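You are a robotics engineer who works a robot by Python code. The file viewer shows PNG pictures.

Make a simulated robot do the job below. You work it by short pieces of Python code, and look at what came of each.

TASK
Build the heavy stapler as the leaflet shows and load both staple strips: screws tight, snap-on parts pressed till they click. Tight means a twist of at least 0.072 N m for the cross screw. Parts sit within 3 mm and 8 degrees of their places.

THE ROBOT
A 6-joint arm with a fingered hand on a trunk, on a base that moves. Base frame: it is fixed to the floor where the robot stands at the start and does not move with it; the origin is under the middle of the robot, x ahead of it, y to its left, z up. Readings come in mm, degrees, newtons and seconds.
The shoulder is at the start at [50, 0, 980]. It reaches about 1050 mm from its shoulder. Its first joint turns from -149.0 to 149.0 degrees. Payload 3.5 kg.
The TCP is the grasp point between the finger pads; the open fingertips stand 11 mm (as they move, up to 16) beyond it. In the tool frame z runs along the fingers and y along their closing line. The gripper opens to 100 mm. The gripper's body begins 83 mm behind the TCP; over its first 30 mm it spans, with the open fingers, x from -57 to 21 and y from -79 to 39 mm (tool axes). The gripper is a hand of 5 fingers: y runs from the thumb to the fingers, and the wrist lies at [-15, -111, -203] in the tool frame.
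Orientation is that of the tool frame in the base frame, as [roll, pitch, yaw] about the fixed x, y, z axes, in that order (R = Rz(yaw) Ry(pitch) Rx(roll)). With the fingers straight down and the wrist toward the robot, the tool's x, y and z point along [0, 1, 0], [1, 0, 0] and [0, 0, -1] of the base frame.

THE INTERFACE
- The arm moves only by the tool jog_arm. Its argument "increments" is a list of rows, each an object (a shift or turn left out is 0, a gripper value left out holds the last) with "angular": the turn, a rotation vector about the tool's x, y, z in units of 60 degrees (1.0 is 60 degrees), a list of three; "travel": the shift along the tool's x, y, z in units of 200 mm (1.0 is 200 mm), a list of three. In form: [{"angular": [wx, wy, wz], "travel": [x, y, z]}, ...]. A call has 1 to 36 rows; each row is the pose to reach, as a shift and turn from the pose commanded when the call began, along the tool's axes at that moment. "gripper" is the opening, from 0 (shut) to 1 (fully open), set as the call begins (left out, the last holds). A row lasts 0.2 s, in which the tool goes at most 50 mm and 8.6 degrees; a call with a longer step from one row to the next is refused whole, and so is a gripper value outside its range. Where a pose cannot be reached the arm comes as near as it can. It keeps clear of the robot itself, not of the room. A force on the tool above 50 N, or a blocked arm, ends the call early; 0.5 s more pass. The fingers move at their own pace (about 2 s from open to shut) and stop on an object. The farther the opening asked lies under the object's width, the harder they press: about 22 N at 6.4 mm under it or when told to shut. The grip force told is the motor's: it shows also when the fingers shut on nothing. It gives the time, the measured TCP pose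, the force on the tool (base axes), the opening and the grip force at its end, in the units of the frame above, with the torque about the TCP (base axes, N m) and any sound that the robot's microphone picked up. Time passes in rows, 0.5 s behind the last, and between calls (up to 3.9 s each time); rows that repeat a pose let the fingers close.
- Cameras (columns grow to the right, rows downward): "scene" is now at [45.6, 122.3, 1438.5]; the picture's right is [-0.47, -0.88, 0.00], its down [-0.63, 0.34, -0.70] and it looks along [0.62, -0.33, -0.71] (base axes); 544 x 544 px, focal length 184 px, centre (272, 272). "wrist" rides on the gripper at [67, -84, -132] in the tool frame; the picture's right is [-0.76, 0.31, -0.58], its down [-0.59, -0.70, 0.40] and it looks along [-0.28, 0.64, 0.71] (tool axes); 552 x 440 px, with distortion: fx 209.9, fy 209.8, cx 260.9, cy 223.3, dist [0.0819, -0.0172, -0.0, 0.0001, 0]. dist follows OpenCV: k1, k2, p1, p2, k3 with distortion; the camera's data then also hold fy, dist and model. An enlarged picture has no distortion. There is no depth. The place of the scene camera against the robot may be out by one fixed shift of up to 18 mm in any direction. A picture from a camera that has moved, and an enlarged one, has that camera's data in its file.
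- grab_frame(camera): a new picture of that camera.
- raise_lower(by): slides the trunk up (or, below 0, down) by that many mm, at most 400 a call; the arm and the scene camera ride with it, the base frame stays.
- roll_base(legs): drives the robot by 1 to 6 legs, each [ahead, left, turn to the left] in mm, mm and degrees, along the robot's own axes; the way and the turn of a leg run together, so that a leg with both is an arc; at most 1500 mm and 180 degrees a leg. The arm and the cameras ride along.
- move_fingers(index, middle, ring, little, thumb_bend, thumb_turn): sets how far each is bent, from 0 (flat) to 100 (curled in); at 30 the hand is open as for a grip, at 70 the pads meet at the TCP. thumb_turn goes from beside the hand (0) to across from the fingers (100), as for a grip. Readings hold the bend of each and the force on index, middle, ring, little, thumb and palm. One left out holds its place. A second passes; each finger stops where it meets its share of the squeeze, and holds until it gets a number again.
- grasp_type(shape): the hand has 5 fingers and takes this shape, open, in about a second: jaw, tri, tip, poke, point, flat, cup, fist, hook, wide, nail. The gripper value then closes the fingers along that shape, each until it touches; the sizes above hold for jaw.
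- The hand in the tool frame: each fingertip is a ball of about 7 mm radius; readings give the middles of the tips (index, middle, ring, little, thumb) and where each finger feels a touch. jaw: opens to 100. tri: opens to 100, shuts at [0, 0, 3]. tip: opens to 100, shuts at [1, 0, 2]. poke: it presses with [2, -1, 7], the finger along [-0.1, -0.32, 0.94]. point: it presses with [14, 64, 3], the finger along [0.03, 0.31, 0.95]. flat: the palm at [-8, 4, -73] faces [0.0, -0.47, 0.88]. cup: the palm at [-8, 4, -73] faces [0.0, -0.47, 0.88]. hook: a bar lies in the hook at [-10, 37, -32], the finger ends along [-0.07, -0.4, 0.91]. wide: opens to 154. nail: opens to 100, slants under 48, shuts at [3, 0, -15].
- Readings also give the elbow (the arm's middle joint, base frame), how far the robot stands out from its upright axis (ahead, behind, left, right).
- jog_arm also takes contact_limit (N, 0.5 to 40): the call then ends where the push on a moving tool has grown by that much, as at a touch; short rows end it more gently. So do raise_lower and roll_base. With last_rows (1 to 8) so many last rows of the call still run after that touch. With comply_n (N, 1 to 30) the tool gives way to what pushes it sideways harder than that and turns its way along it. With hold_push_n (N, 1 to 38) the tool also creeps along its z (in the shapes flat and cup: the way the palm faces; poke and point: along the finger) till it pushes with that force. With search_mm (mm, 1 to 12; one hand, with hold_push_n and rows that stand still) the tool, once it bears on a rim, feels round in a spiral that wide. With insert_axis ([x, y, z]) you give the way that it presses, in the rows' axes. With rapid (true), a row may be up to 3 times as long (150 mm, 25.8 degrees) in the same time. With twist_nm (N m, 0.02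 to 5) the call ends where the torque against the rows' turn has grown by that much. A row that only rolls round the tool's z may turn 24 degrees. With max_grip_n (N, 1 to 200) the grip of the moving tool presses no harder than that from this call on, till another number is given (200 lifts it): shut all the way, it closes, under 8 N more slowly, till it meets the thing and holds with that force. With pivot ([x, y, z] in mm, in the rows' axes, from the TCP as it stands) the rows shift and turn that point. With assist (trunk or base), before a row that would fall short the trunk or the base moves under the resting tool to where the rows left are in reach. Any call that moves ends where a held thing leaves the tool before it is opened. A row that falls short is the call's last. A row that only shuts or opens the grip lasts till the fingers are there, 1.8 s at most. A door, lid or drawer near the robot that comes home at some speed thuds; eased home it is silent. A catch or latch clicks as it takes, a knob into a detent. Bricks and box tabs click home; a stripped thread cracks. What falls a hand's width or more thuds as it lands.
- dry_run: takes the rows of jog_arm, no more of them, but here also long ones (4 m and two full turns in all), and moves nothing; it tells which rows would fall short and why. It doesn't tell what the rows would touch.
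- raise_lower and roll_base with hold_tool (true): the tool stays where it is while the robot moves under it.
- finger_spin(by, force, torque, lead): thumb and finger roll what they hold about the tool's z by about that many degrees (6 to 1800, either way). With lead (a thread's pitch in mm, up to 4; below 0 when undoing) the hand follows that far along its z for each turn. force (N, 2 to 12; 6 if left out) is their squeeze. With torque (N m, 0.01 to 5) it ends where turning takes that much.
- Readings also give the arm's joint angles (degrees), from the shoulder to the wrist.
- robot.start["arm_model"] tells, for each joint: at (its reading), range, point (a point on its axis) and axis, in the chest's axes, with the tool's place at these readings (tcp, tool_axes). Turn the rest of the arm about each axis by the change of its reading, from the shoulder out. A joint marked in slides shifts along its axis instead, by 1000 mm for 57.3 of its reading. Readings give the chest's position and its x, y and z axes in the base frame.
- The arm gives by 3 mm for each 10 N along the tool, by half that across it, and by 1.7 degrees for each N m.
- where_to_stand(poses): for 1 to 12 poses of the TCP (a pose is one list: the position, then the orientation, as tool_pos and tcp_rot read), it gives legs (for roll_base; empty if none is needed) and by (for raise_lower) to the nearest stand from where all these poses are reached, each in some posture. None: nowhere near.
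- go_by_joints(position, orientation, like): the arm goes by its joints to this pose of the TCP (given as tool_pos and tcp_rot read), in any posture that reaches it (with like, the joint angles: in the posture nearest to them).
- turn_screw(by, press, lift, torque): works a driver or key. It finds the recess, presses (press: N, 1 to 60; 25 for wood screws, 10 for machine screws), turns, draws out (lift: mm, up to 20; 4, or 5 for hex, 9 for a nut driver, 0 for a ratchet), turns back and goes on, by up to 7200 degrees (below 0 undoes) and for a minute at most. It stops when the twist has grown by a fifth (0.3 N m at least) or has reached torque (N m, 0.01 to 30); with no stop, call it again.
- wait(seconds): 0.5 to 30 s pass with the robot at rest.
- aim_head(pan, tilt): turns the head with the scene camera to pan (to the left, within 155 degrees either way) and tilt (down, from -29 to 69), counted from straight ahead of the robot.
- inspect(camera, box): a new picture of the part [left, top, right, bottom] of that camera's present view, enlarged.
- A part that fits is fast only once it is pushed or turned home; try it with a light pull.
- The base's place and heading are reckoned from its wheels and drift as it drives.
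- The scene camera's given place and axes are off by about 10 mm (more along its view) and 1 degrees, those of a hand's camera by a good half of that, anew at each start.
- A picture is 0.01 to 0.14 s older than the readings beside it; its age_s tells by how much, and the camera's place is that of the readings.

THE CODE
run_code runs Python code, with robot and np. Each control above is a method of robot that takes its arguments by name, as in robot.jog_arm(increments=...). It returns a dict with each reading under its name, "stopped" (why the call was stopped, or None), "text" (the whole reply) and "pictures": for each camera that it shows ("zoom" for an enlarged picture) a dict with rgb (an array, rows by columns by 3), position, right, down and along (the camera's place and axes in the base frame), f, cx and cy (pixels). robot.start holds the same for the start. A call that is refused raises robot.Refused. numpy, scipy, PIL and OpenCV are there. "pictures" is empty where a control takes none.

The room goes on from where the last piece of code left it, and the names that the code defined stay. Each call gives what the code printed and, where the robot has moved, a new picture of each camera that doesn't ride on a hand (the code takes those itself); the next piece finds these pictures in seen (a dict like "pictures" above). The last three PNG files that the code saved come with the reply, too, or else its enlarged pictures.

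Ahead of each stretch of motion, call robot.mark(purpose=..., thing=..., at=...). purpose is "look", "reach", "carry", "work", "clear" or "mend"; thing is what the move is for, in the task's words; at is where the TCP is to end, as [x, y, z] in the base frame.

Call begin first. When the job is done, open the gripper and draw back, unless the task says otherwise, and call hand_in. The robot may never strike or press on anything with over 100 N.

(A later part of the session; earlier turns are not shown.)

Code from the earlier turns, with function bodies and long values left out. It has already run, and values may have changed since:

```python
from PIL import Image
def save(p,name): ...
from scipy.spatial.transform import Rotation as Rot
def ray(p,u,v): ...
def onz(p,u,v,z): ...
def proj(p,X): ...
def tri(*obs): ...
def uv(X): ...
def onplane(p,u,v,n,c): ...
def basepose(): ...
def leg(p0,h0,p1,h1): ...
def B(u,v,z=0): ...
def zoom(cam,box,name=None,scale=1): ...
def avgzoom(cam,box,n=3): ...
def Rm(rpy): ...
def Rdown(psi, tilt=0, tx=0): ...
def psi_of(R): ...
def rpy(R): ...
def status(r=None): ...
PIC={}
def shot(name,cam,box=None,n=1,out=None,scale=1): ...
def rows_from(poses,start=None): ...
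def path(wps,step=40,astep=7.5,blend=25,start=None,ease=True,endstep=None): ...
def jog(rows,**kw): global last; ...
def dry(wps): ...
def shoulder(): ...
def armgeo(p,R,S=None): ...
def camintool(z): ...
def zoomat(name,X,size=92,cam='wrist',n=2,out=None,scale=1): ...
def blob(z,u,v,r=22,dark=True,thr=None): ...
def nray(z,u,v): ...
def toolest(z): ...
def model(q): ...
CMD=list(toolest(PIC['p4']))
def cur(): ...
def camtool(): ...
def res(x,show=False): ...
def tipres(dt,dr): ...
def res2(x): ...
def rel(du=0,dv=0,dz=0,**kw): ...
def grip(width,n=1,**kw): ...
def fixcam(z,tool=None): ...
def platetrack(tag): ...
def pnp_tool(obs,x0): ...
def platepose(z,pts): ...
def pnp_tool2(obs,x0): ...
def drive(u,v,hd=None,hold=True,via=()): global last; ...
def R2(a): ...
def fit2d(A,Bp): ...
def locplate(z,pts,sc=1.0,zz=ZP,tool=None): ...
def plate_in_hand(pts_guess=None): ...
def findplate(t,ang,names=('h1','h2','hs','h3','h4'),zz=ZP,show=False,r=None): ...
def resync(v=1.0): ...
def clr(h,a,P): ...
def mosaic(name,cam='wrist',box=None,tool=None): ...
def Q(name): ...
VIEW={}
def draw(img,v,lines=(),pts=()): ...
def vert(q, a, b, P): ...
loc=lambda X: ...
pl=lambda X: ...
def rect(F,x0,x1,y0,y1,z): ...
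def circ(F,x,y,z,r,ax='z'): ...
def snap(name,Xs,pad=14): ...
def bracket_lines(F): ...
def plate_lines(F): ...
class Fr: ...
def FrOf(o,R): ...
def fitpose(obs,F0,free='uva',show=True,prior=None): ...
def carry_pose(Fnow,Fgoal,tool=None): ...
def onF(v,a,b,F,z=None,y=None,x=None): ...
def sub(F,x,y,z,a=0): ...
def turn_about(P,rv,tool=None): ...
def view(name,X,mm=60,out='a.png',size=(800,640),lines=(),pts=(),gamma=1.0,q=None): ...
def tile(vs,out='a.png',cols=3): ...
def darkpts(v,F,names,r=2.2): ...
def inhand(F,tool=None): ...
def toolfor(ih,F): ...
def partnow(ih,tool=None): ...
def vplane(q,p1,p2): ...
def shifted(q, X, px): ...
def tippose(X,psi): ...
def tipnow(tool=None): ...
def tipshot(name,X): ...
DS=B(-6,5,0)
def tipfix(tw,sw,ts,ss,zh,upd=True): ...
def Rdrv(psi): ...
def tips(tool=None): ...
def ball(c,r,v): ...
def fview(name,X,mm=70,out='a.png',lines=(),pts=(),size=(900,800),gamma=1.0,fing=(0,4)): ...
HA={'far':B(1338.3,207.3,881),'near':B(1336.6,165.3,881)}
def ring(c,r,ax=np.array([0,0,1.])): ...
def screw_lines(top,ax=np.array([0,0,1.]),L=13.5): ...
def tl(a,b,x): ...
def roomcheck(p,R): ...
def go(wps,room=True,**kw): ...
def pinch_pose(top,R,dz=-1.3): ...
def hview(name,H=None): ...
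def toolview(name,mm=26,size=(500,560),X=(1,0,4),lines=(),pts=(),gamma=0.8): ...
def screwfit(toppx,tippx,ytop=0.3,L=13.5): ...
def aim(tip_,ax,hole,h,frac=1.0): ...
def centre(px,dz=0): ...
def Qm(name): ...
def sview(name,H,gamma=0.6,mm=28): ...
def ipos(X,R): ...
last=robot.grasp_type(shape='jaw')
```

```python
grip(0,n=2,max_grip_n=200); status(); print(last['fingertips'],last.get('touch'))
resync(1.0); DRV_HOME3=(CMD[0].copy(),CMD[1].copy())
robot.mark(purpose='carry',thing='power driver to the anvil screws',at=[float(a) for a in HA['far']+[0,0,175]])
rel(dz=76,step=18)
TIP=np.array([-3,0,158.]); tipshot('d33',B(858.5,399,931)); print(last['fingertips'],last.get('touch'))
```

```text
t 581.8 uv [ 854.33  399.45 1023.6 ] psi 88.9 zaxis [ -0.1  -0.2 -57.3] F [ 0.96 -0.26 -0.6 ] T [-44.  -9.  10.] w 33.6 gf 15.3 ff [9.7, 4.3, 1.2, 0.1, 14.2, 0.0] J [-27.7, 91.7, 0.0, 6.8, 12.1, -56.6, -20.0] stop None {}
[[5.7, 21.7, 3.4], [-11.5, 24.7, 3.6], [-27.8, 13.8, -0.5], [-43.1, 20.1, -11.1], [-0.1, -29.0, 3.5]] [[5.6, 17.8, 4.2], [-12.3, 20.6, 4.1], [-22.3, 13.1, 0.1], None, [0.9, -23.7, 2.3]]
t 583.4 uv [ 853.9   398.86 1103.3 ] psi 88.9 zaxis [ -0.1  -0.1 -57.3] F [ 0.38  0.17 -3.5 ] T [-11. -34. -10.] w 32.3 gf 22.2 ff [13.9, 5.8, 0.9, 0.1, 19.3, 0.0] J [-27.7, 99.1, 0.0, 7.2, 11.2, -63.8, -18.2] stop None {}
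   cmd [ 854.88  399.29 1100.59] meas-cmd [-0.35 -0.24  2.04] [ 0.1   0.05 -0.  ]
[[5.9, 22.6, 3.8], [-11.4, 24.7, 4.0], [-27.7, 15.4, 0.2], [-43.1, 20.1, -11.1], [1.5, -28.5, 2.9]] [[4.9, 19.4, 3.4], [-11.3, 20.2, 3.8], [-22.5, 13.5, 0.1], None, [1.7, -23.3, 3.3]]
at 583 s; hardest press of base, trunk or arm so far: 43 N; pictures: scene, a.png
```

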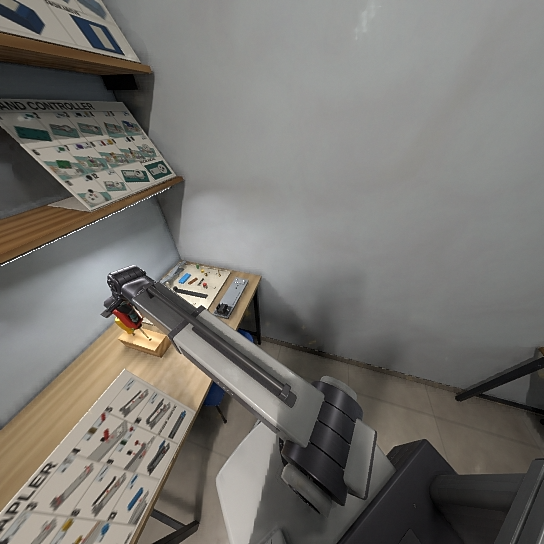

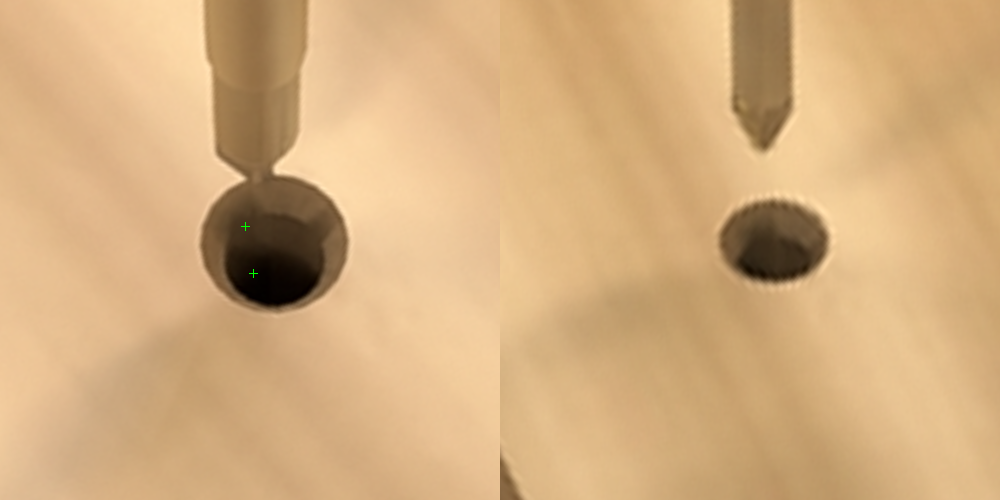

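```python
S_,X_,Xz_=tipfix((257,180),(274,243),(262,153),(274,241),931); HOLE=S_
p,R=PIC['d33']['tool']; print(uv(p),uv(cur()[0]))
```

```text
target [861.15 399.83 931.  ] tip-target tri [-1.14  0.61 13.06] [0.0, 0.0] fixed length [-1.29  0.44 13.61] tip in tool [ -5.96   1.73 158.55] [ -5.81   1.56 158.  ]
[ 854.53  399.05 1102.63] [ 853.9   398.86 1103.3 ]
at 583 s; hardest press of base, trunk or arm so far: 43 N; pictures: none, as the robot has not moved
```

```python
TIP=np.array([-5.9,1.65,158.0]); GC=np.array([-2.5,-2.0,3.0])
def Rdrv(psi):
    R=Rdown(psi); a=(TIP-GC)/np.linalg.norm(TIP-GC); rv=np.cross(a,[0,0,1.]); return R@Rot.from_rotvec(rv).as_matrix()
SF=B(1340.4,207.5,889.7)
w1=tippose(tipnow()+[0,0,30],89); w2=tippose(SF+B(-40,10,85),85); w3=tippose(SF+[0,0,7],85); print(armgeo(*w3))
go([w1,w2,w3],step=38,blend=25)
tipshot('d34',SF)
```

```text
{'W': array([1348.3 ,  102.29, 1259.96]), 'L': 767, 'elev': 4, 'bend': 75}
t 588.1 uv [1338.08  212.56 1056.6 ] psi 85.1 zaxis [ -1.   -0.9 -57.3] F [-0.82  0.25 -3.9 ] T [ -2. -14. -10.] w 31.9 gf 22.2 ff [13.7, 6.4, 1.1, 0.0, 19.6, 0.0] J [14.3, 93.8, 0.0, 16.4, 30.6, -74.1, -58.0] stop None {}
   cmd [1338.15  209.77 1054.79] meas-cmd [0.78 2.37 1.63] [ 0.41 -0.38  0.11]
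at 588 s; hardest press of base, trunk or arm so far: 43 N; pictures: scene, a.png
```

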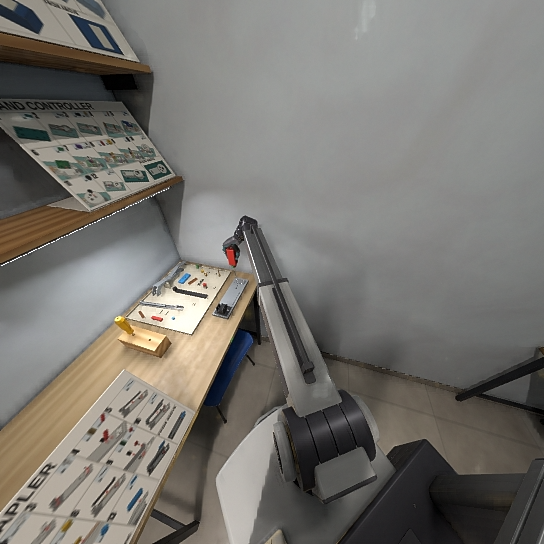

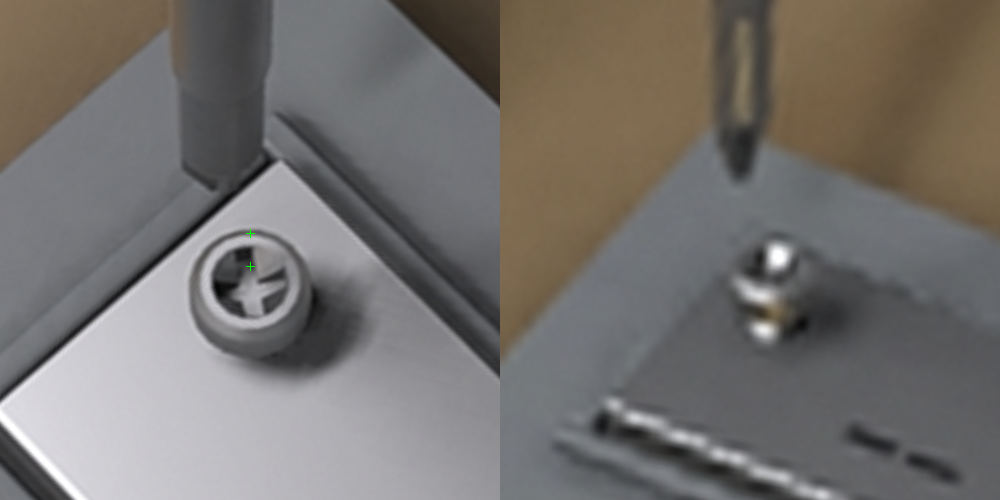

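```python
S_,X_,Xz_=tipfix((222,186),(251,282),(238,183),(272,263),889.7)
```

```text
target [1339.6  206.6  889.7] tip-target tri [1.89 4.9  7.13] [0.1, 0.1] fixed length [1.51 4.41 8.66] tip in tool [ -5.14   2.1  159.52] [ -4.78   1.55 158.  ]
at 588 s; hardest press of base, trunk or arm so far: 43 N; pictures: none, as the robot has not moved
```

```python
TIP=np.array([-4.8,1.55,158.2]); d_=B(-1.6,-4.5,-4.3)
go([(CMD[0]+d_,CMD[1])],step=4); tipshot('d35',S_)
```

```text
t 589.1 uv [1337.38  206.45 1053.4 ] psi 85.1 zaxis [ -1.   -0.9 -57.3] F [ 0.02  0.14 -3.6 ] T [22.  4.  0.] w 31.9 gf 21.9 ff [13.7, 6.4, 0.7, 0.1, 19.8, 0.1] J [14.6, 93.6, 0.0, 16.2, 30.7, -74.0, -58.4] stop None {}
   cmd [1336.55  205.27 1050.49] meas-cmd [1.16 1.73 3.07] [ 0.39 -0.38  0.12]
at 589 s; hardest press of base, trunk or arm so far: 43 N; pictures: scene, a.png
```

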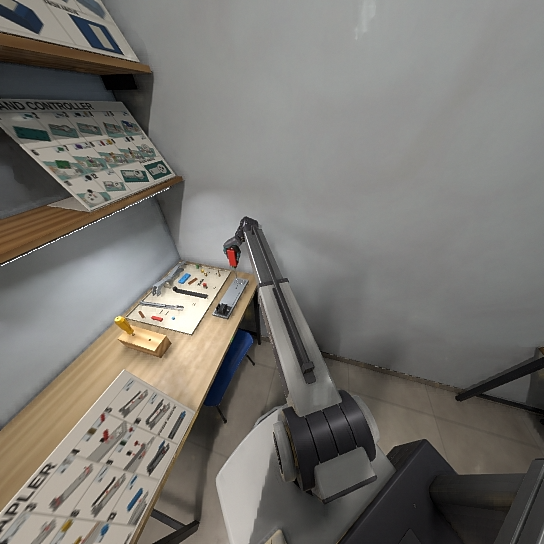

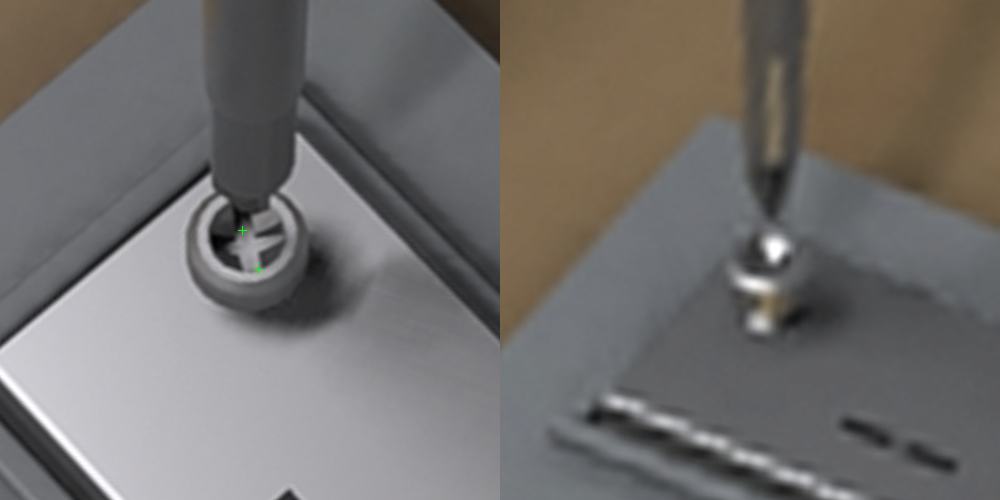

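```python
S_,X_,Xz_=tipfix((250,204),(248,237),(270,220),(268,255),889.7)
robot.mark(purpose='work',thing='tighten the cross screw (anvil, far)',at=[float(a) for a in CMD[0]+[0,0,-10]])
last=robot.turn_screw(by=3600,press=12,lift=6,torque=0.13); print(last['text']); resync(1.0)
tipshot('d36',S_+[0,0,-2])
```

```text
target [1339.56  205.95  889.7 ] tip-target tri [0.91 0.5  3.88] [0.2, 0.2] fixed length [0.4  0.21 5.59] tip in tool [ -5.34   2.26 159.9 ] [ -4.83   1.89 158.2 ]
time_s: 627.9
tool_pos: [1190.9, -658.7, 1035.7]
tcp_rot: [-179.2, -2.5, 138.3]
ft_force: [1.2, -0.8, -0.4]
wrist_torque: [-0.13, -0.13, -0.04]
grip_width: 31.4
gripper_force: 22.0
shape: jaw
bend: [60.0, 51.0, 65.0, 61.0, 58.0, 100.0]
finger forces: [14.5, 8.1, 2.4, 0.0, 23.3, 0.1]
fingertips: [[8.7, 19.9, 3.8], [-12.3, 31.3, 3.7], [-26.6, 13.9, -0.7], [-43.1, 20.1, -11.1], [-13.1, -26.4, 1.6]]
touch: [[6.3, 16.0, 3.7], [-10.2, 26.0, 4.1], [-22.7, 11.1, -1.6], -, [-10.6, -23.1, 1.5]]
joint angles: [15.0, 92.2, 0.0, 16.9, 32.1, -74.6, -59.7]
elbow: [1038.7, -742.9, 1234.6]
trunk travel left (down, up): [-706.0, 4.0]
robot x, y, heading: [319.4, -648.5, 6.8]
stands out: [925.0, 335.0, 310.0, 319.0]
chest position: [319.7, -651.5, 1211.5]
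chest axes: [[0.9931, 0.1169, 0.0001], [-0.1169, 0.9931, -0.0001], [-0.0001, 0.0001, 1.0]]
head pan, tilt: [-30.1, 42.0]
heard: click
hardest press of base, trunk or arm so far: 43 N
turned: 0.0
stopped: the twist has grown
at 628 s; hardest press of base, trunk or arm so far: 43 N; pictures: scene, a.png
```

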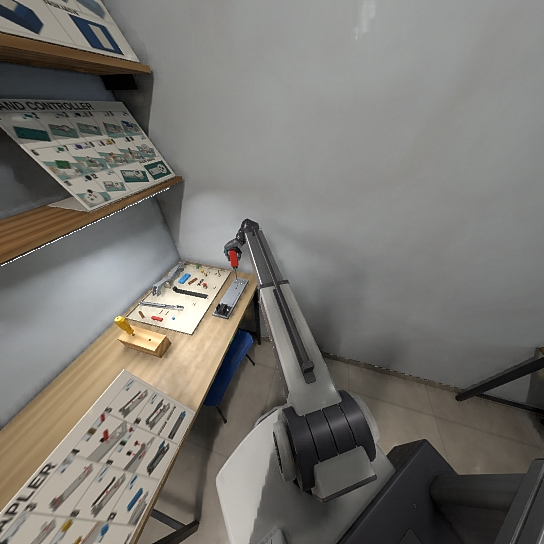

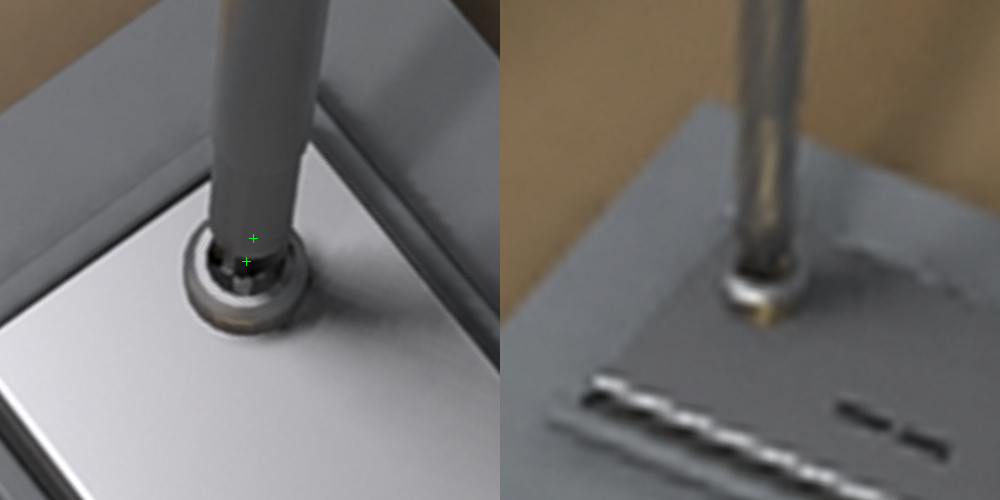

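```python
mosaic('d37',box=[180,170,380,340]); Image.fromarray(PIC['d37']['rgb']).save('a.png')
zoomat('sc3',CMD[0]+[0,0,-40]+DS,size=70,cam='scene',out='b.png',scale=1.5);
```

```text
at 628 s; hardest press of base, trunk or arm so far: 43 N; pictures: a.png, b.png
```

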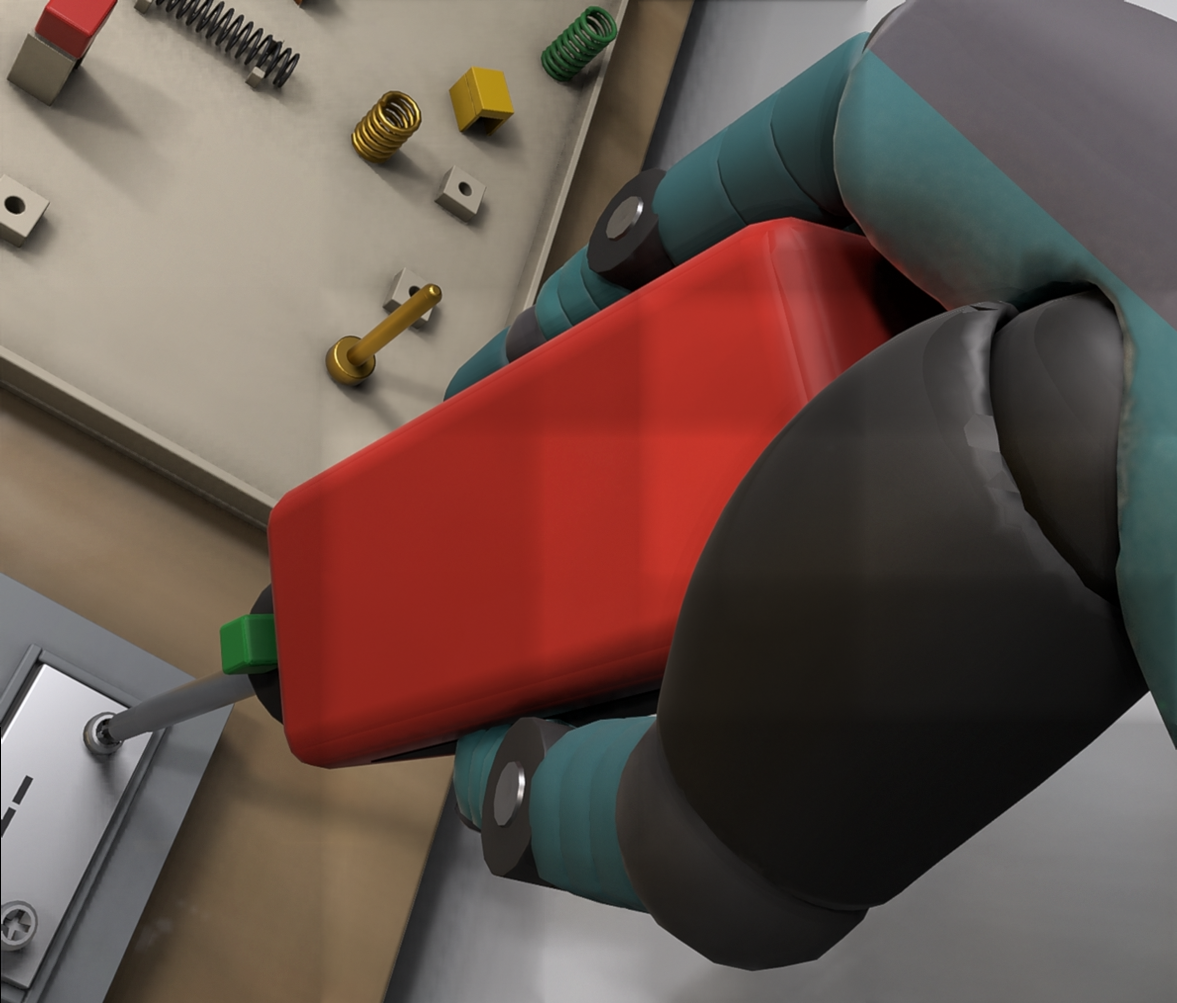

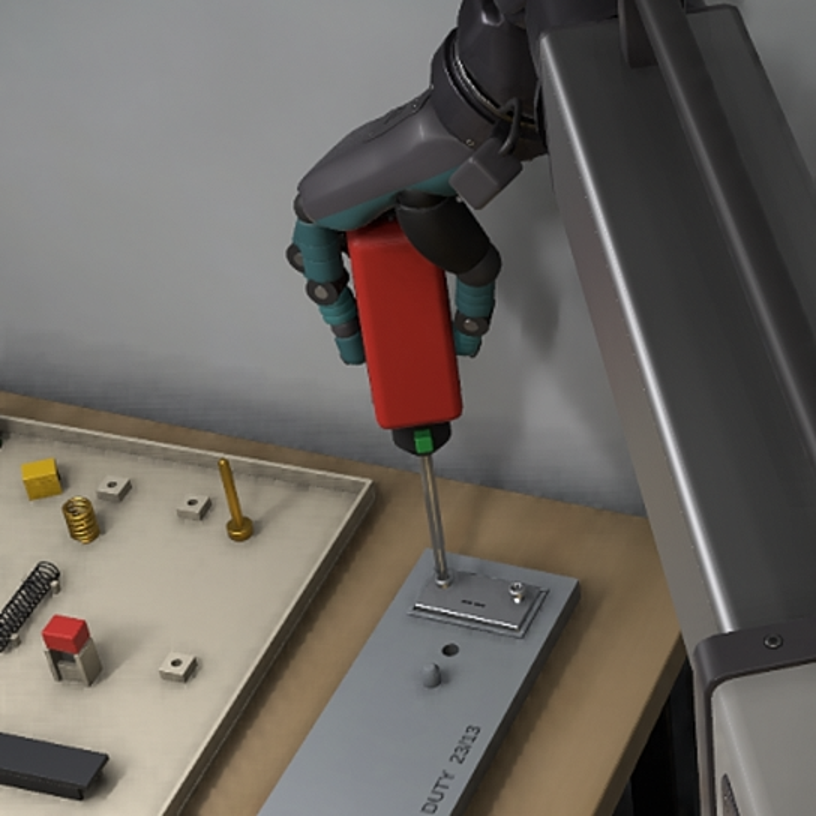

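```python
robot.mark(purpose='carry',thing='power driver to the next screw',at=[float(a) for a in HA['near']+[0,0,170]])
rel(dz=16,step=6); print(last['fingertips'],last.get('touch'))
TIP=np.array([-5,2,152.]); SN=B(1338.3,164.3,890.5)
snap('d38',[tipnow(),S_,SN],pad=12); va=view('d38',(S_+SN)/2+[0,0,3],80,None,size=(900,700),pts=[tipnow()])
mosaic('d39',box=[180,170,380,340]); Image.fromarray(PIC['d39']['rgb']).save('b.png'); tile([va],cols=1); VIEW['a']=va
```

```text
t 629.2 uv [1343.71  209.72 1051.4 ] psi 86.2 zaxis [ -2.7  -0.4 -57.2] F [ 0.17 -0.38 -3.2 ] T [-4. 22.  0.] w 31.7 gf 21.9 ff [14.1, 9.3, 2.2, 0.0, 19.2, 0.1] J [15.0, 93.3, 0.0, 17.0, 32.2, -75.8, -58.9] stop None {}
   cmd [1345.42  210.27 1051.97] meas-cmd [-1.39 -0.37 -0.37] [0.09 0.31 0.01]
[[9.3, 18.8, 4.2], [-10.5, 30.7, 4.8], [-26.6, 14.4, -1.3], [-43.1, 20.1, -11.1], [-14.4, -26.5, 0.8]] [[5.7, 16.5, 3.0], [-10.0, 26.7, 3.9], [-22.2, 12.3, -1.3], None, [-11.7, -23.4, 0.4]]
at 629 s; hardest press of base, trunk or arm so far: 43 N; pictures: scene, b.png, a.png
```

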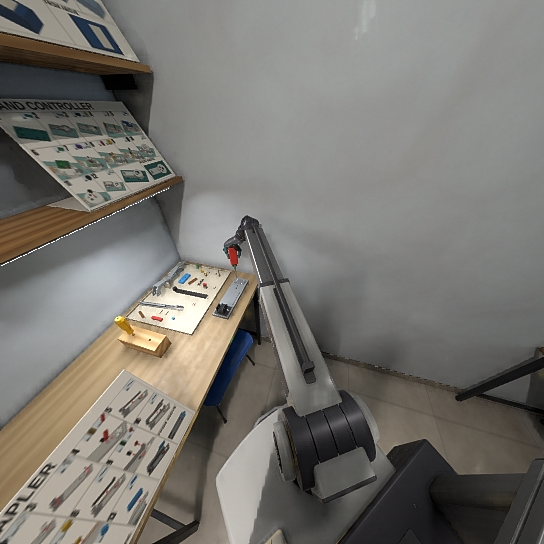

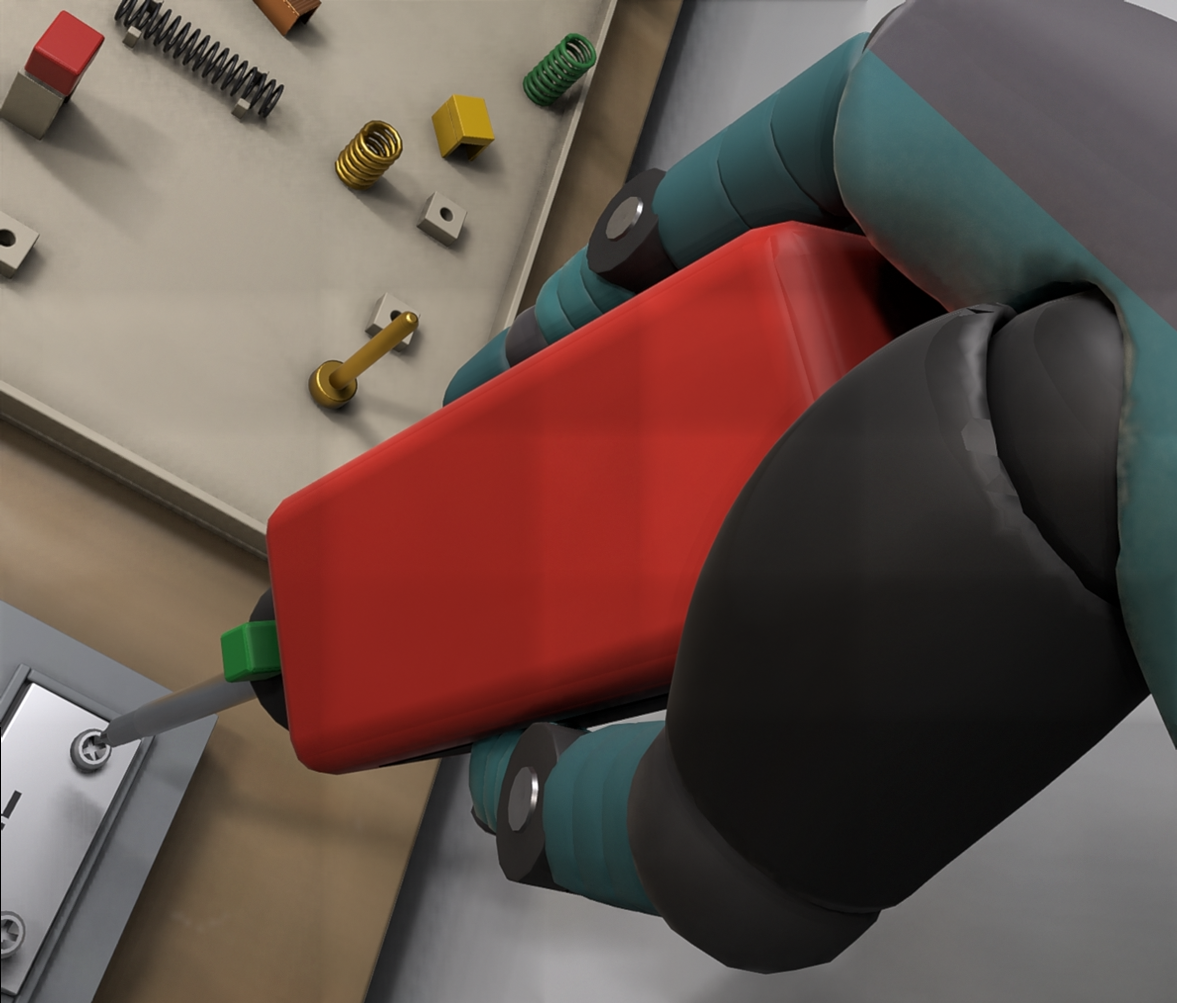

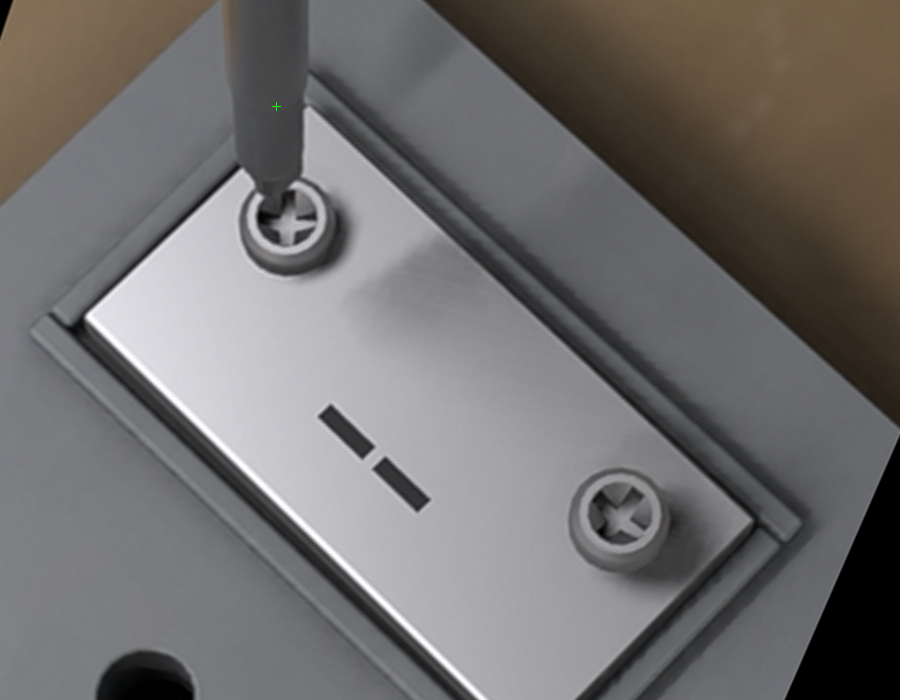

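```python
SF=S_+[0,0,-3.2]; TIP=np.array([-3,-3,153.]); tipshot('d40',SF)
```

```text
at 629 s; hardest press of base, trunk or arm so far: 43 N; pictures: a.png
```

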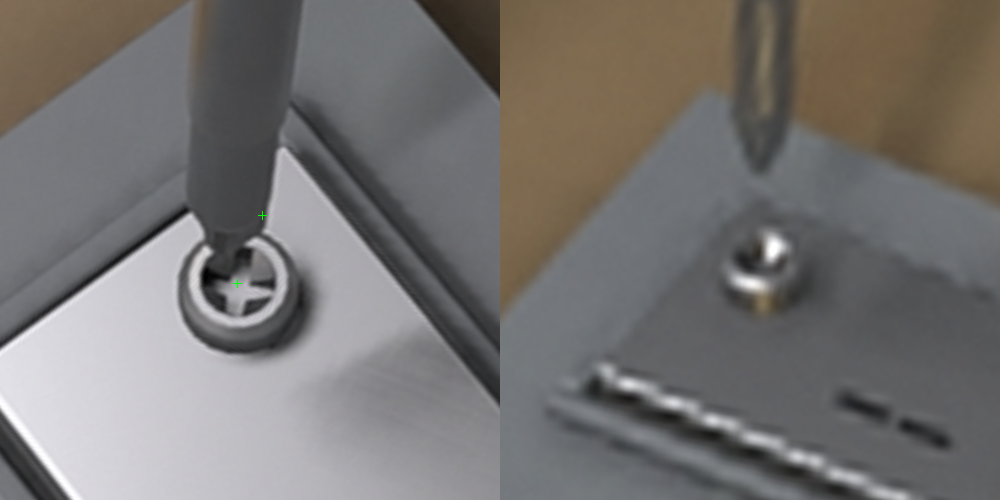

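```python
S_,X_,Xz_=tipfix((227,260),(238,281),(261,176),(263,256),886.5)
print(uv(VIEW['a']['along']),uv(VIEW['b']['along']))
```

```text
target [1339.66  206.07  886.5 ] tip-target tri [-2.63 -1.55 13.63] [0.3, 0.3] fixed length [-2.24 -1.52 12.29] tip in tool [ -0.83  -3.93 151.67] [ -1.28  -3.86 153.  ]
[ 0.21  0.25 -0.94] [ 0.63  0.36 -0.69]
at 629 s; hardest press of base, trunk or arm so far: 43 N; pictures: none, as the robot has not moved
```

```python
TIP=np.array([-1.0,-3.9,152.0]); GC=np.array([-4.5,-2.5,3.0]); resync(1.0)
p,R=PIC['d40']['tool']; CMD[:]=(p,R)
robot.mark(purpose='work',thing='check the cross screw is tight',at=[float(a) for a in tippose(S_,90)[0]])
go([tippose(S_+[0,0,2.5],90)],step=5)
tipshot('d41',S_)
```

```text
t 630.5 uv [1334.71  208.42 1041.5 ] psi 90.1 zaxis [  1.2   0.4 -57.3] F [-0.32 -0.89 -4.2 ] T [ -3.  36. -10.] w 31.7 gf 22.0 ff [13.4, 9.7, 2.6, 0.0, 18.7, 0.0] J [14.7, 92.5, 0.0, 16.1, 32.8, -73.7, -64.7] stop None {}
   cmd [1335.1   208.54 1040.96] meas-cmd [ 0.54 -0.41  0.61] [-0.1   0.18  0.03]
at 631 s; hardest press of base, trunk or arm so far: 43 N; pictures: scene, a.png
```

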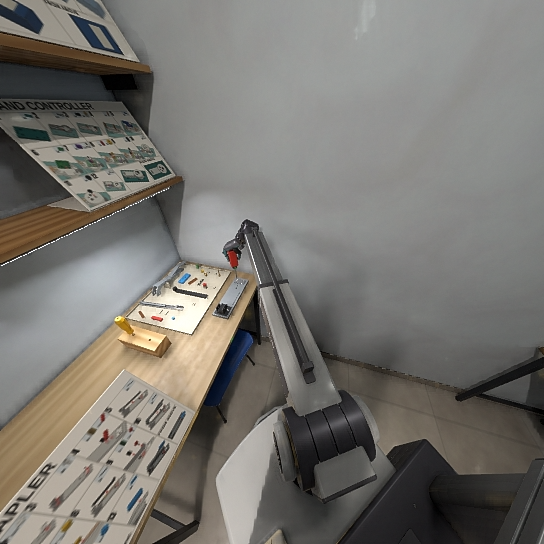

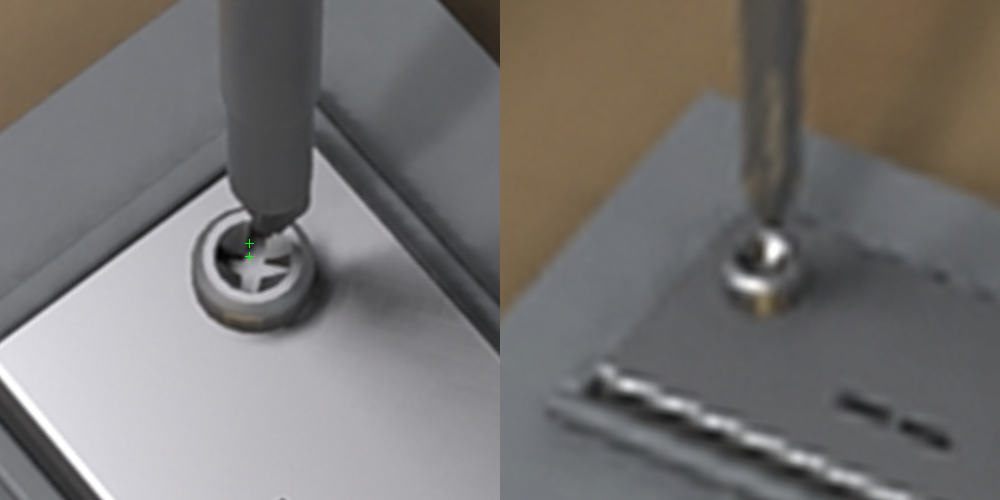

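```python
S_,X_,Xz_=tipfix((269,232),(254,256),(272,230),(263,256),886.5)
d_=-(X_+Xz_)/2+S_; d_[2]=-1.5; go([(CMD[0]+d_,CMD[1])],step=3,quiet=True)
DAX=lambda:((TIP-GC)/np.linalg.norm(TIP-GC))
jog([{'travel':[0,0,0]}]*6,hold_push_n=6,insert_axis=[float(a) for a in DAX()]); status(); print(last['text'][-200:])
snap('d42',[S_],pad=10); v0=view('d42',S_,24,None,size=(500,500))
rows=[{'angular':[float(a) for a in DAX()*k*2.5/60]} for k in range(1,9)]
jog(rows,pivot=[float(a) for a in TIP],twist_nm=0.11); status(); print(last['fingertips'],last.get('touch')); print(last['text'][-300:]); resync(1.0)
snap('d43',[S_],pad=10); v1=view('d43',S_,24,None,size=(500,500)); tile([v0,v1],cols=2)
```

```text
target [1339.91  205.91  886.5 ] tip-target tri [ 1.36 -0.18  2.57] [0.1, 0.1] fixed length [ 1.19 -0.27  3.13] tip in tool [ -2.52  -3.57 152.56] [ -2.36  -3.66 152.  ]
t 632.4 uv [1332.63  208.33 1035.8 ] psi 90.1 zaxis [  1.2   0.5 -57.3] F [0.08 1.2  2.  ] T [-18.  24.   0.] w 31.4 gf 21.8 ff [13.7, 10.0, 2.7, 0.0, 19.0, 0.0] J [14.6, 92.0, 0.0, 16.0, 32.8, -73.2, -64.9] stop None {}
osition: [319.7, -649.5, 1209.6]
chest axes: [[0.9931, 0.117, 0.0004], [-0.117, 0.9931, -0.0003], [-0.0005, 0.0003, 1.0]]
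head pan, tilt: [-30.1, 42.0]
hardest press of base, trunk or arm so far: 43 N
t 634.2 uv [1334.55  210.58 1034.5 ] psi 78.0 zaxis [  1.3   0.5 -57.3] F [-0.46 -0.23 -1.7 ] T [ 47.  37. 180.] w 31.3 gf 22.4 ff [12.9, 8.7, 2.4, 0.0, 19.7, 0.1] J [13.7, 92.0, 0.0, 14.9, 28.5, -66.2, -53.1] stop stopped in row 7: the torque grew by the amount asked; the commanded pose is now the measured one {}
[[10.2, 18.0, 4.5], [-10.5, 30.7, 4.8], [-28.4, 14.6, -0.2], [-43.1, 20.1, -11.1], [-17.0, -26.2, -0.1]] [[6.7, 14.2, 4.5], [-8.8, 26.4, 4.8], [-24.1, 12.0, 0.3], None, [-14.6, -23.2, -0.2]]
 position: [320.1, -649.5, 1209.6]
chest axes: [[0.9931, 0.117, 0.0001], [-0.117, 0.9931, -0.0003], [-0.0002, 0.0003, 1.0]]
head pan, tilt: [-30.1, 42.0]
hardest press of base, trunk or arm so far: 43 N
stopped in row 7: the torque grew by the amount asked; the commanded pose is now the measured one
at 634 s; hardest press of base, trunk or arm so far: 43 N; pictures: scene, a.png
```

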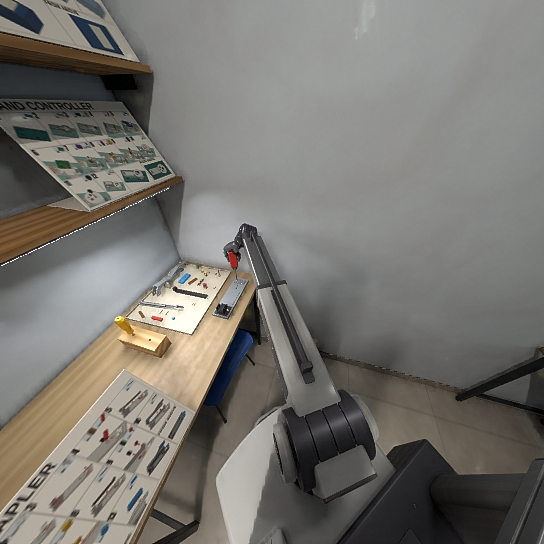

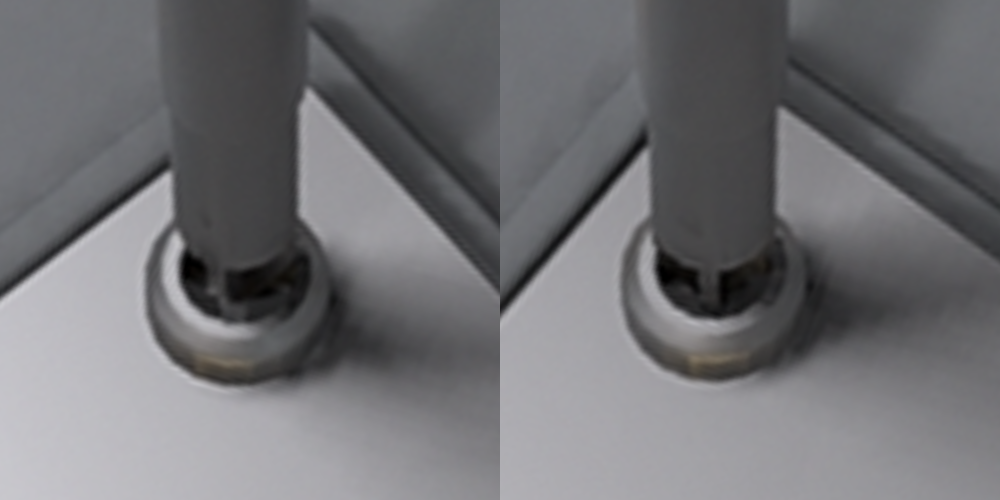

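```python
SN=onz(va,619,513,890.6); print(uv(SN))
TIP=np.array([-2.0,-3.7,152.0])
robot.mark(purpose='carry',thing='power driver to the next screw',at=[float(a) for a in tippose(SN,88)[0]])
tp=tipnow(); w0=turn_about(tp,np.array([0,0,8.])); w0=(w0[0]+[0,0,1],w0[1])
go([w0,tippose(tp+[0,0,15],88),tippose(SN+[0,0,9],88),tippose(SN+[0,0,4],88)],step=12,astep=4,blend=3)
print(last['fingertips']); tipshot('d44',SN)
```

```text
[1338.4   164.46  890.6 ]
t 636.5 uv [1334.93  165.28 1046.8 ] psi 87.6 zaxis [  1.1   0.2 -57.3] F [-0.58 -0.07 -3.5 ] T [ -8.  -6. -10.] w 31.2 gf 22.3 ff [11.7, 8.4, 1.0, 0.0, 18.5, 0.0] J [17.4, 93.1, 0.0, 14.7, 32.6, -74.4, -64.4] stop None {}
   cmd [1333.94  167.09 1046.57] meas-cmd [ 0.36 -1.53 -0.55] [-0.28 -0.01 -0.42]
[[7.9, 20.2, 4.5], [-11.2, 31.1, 5.2], [-26.4, 16.9, 0.0], [-43.1, 20.1, -11.1], [-13.9, -27.1, 1.2]]
at 636 s; hardest press of base, trunk or arm so far: 43 N; pictures: scene, a.png
```

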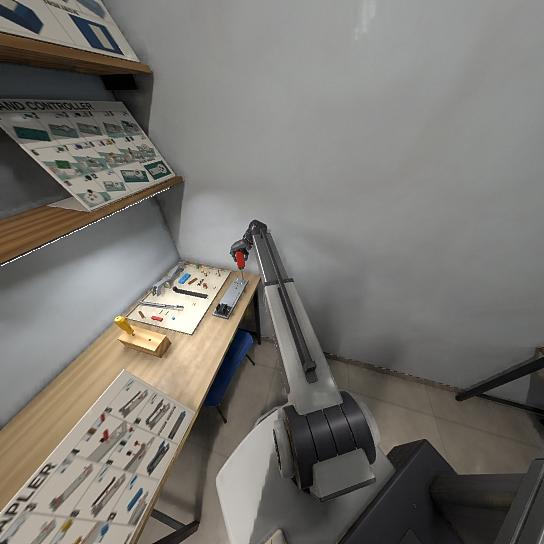

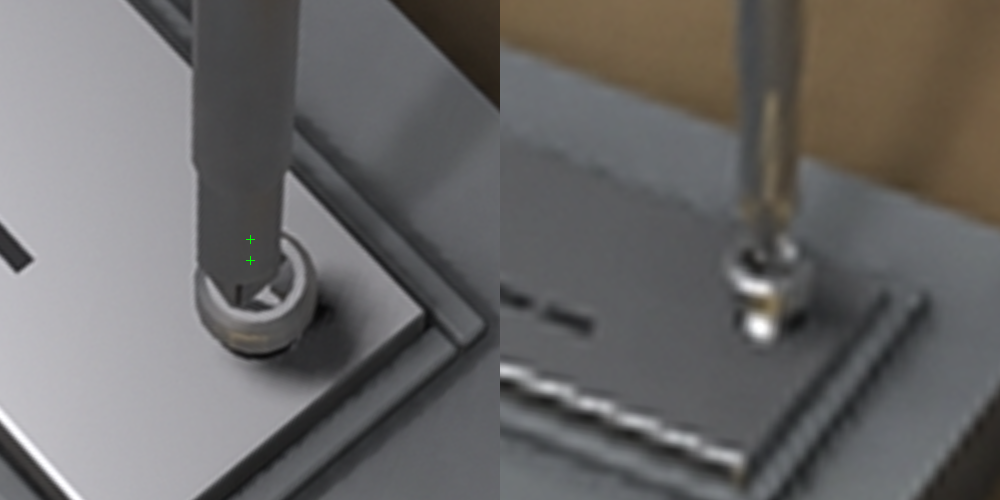

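```python
S_,X_,Xz_=tipfix((238,300),(256,275),(268,250),(268,256),890.6)
p,R=PIC['d44']['tool']; CMD[:]=(p,R); TIP=R.T@((X_+Xz_)/2-p); print(TIP)
go([(CMD[0]+S_+[0,0,2.5]-tipnow(),CMD[1])],step=3); tipshot('d45',S_)
```

```text
target [1337.94  163.34  890.6 ] tip-target tri [-3.55 -1.82  4.62] [0.1, 0.1] fixed length [-3.2  -1.52  3.4 ] tip in tool [  2.32  -4.53 150.77] [  2.01  -4.22 152.  ]
[  2.17  -4.37 151.38]
t 637.6 uv [1337.08  169.36 1044.2 ] psi 87.6 zaxis [  1.1   0.2 -57.3] F [ 1.04 -0.2  -2.9 ] T [ 19.  40. -10.] w 31.2 gf 22.9 ff [10.5, 8.7, 1.4, 0.1, 17.6, 0.0] J [17.3, 92.8, 0.0, 14.9, 32.6, -74.2, -64.5] stop None {}
   cmd [1337.67  167.23 1044.51] meas-cmd [-0.02  2.68 -0.43] [-0.   -0.02 -0.02]
at 638 s; hardest press of base, trunk or arm so far: 43 N; pictures: scene, a.png
```

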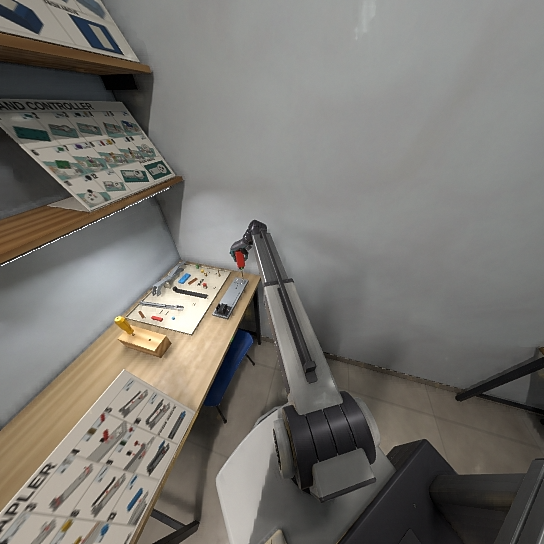

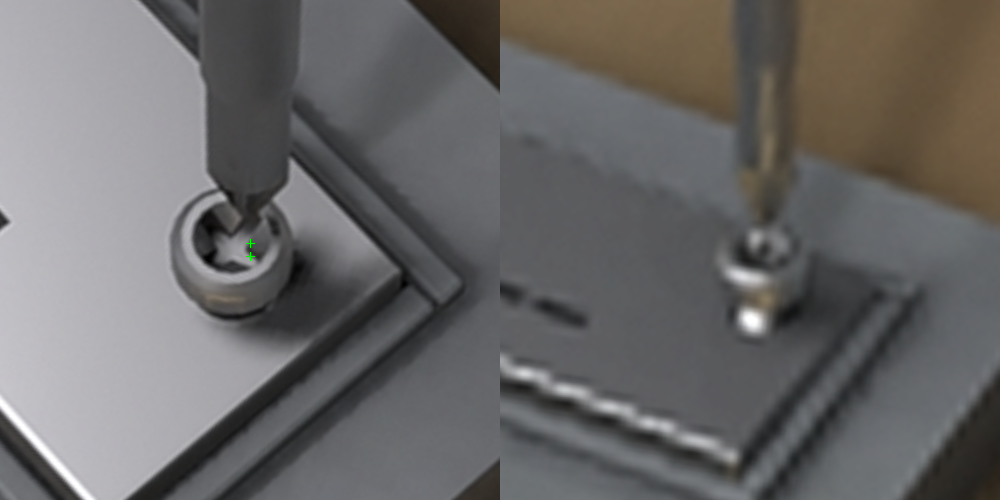

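```python
S_,X_,Xz_=tipfix((248,216),(232,237),(265,225),(261,248),890.6)
d_=-(X_+Xz_)/2+S_; d_[2]=-1.5; go([(CMD[0]+d_,CMD[1])],step=3,quiet=True)
robot.mark(purpose='work',thing='tighten the cross screw (anvil, near)',at=[float(a) for a in CMD[0]+[0,0,-8]])
dn=lambda:[float(a) for a in CMD[1].T@np.array([0,0,-1.])]
jog([{'travel':[0,0,0]}]*4,hold_push_n=4,insert_axis=dn()); status(); resync(1.0)
tipshot('d46',S_)
```

```text
target [1338.03  165.32  890.6 ] tip-target tri [1.4  0.04 1.89] [0.2, 0.2] fixed length [ 1.39 -0.23  2.09] tip in tool [  0.66  -4.96 151.59] [  0.66  -5.23 151.38]
t 639.3 uv [1335.61  169.61 1039.4 ] psi 87.6 zaxis [  1.1   0.3 -57.3] F [-0.23  0.46  1.6 ] T [ 16.  12. -30.] w 31.3 gf 22.8 ff [10.9, 9.3, 1.7, 0.0, 17.6, 0.0] J [17.2, 92.4, 0.0, 14.8, 32.7, -73.8, -64.6] stop None {}
at 639 s; hardest press of base, trunk or arm so far: 43 N; pictures: scene, a.png
```

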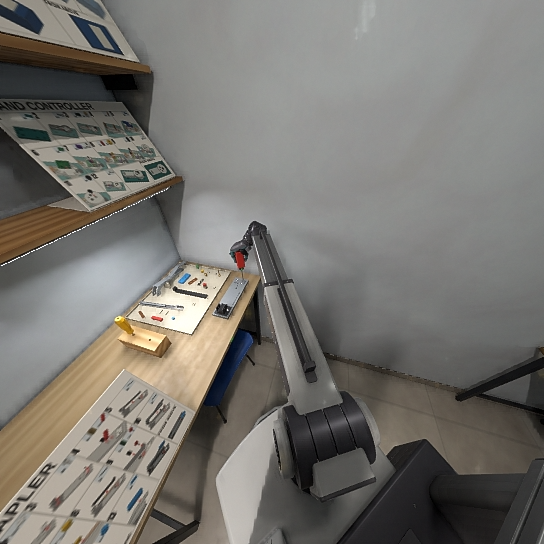

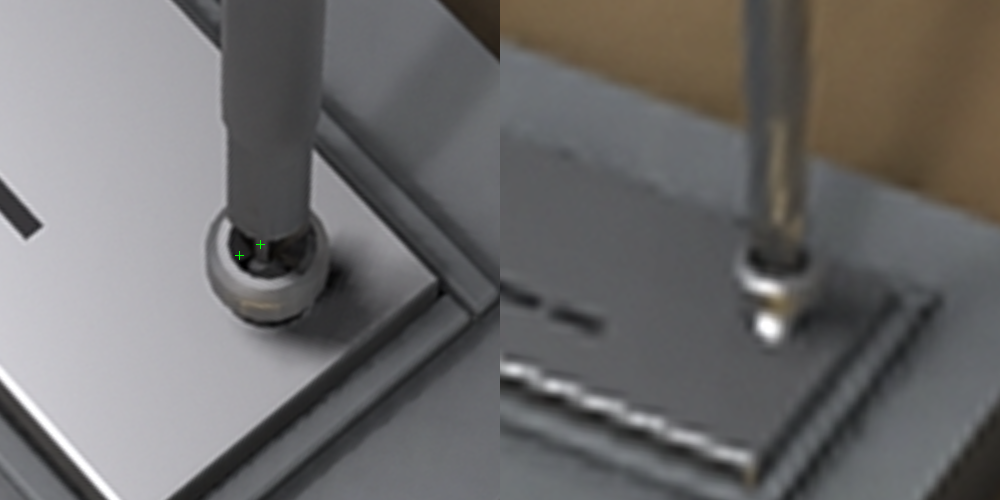

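```python
def run_driver(n=15,push=12,tw=0.12):
    ax=np.array(dn()); rows=[{'angular':[float(a) for a in ax*k*0.15/60]} for k in range(1,n+1)]
    z0=last['tool_pos'][2]; jog(rows,pivot=[float(a) for a in TIP],hold_push_n=push,insert_axis=dn(),twist_nm=tw); status(); print('sank',round(z0-last['tool_pos'][2],1),last.get('heard'),last['fingertips']); resync(1.0)
run_driver(15)
tipshot('d47',S_)
```

```text
t 642.8 uv [1334.8   169.36 1036.6 ] psi 85.2 zaxis [  1.3   0.6 -57.3] F [1.02 0.16 6.7 ] T [ 12. -16.   0.] w 31.8 gf 22.1 ff [11.9, 9.7, 0.7, 0.0, 19.3, 0.0] J [17.2, 92.2, 0.0, 14.5, 32.2, -71.9, -62.8] stop None {}
sank 2.8 None [[9.4, 19.0, 4.1], [-10.8, 30.0, 5.1], [-28.2, 16.4, 0.2], [-43.1, 20.1, -11.1], [-15.7, -26.1, -0.5]]
at 644 s; hardest press of base, trunk or arm so far: 43 N; pictures: scene, a.png
```

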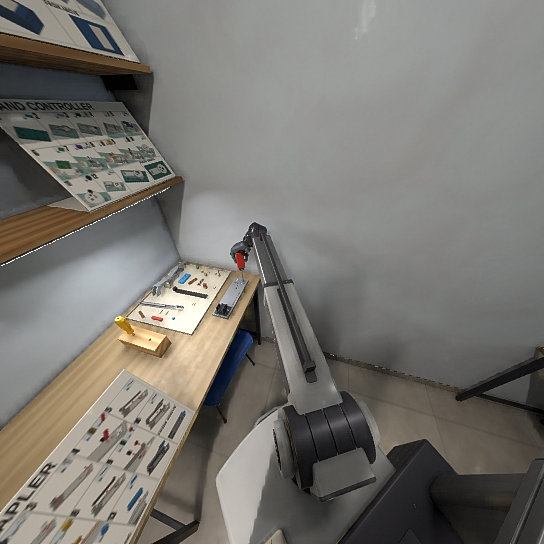

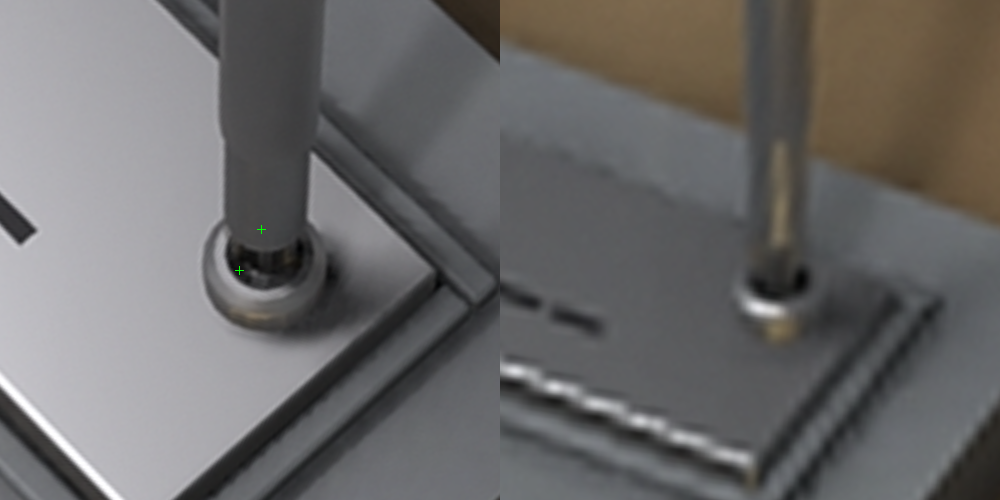

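```python
run_driver(12)
tipshot('d48',S_)
```

```text
t 648.9 uv [1336.4   167.94 1035.6 ] psi 86.4 zaxis [  1.    0.6 -57.3] F [ 1.41 -0.68  2.8 ] T [-215. -180.   20.] w 33.4 gf 22.3 ff [11.2, 9.1, 0.0, 0.0, 22.9, 0.1] J [17.3, 92.1, 0.0, 14.7, 32.8, -72.7, -64.0] stop stopped in row 2: the torque grew by the amount asked; the commanded pose is now the measured one {}
sank 1.0 None [[9.6, 19.4, 3.4], [-12.0, 30.1, 3.3], [-27.9, 14.6, -0.8], [-43.1, 20.1, -11.1], [-11.9, -26.9, 0.1]]
at 649 s; hardest press of base, trunk or arm so far: 43 N; pictures: scene, a.png
```

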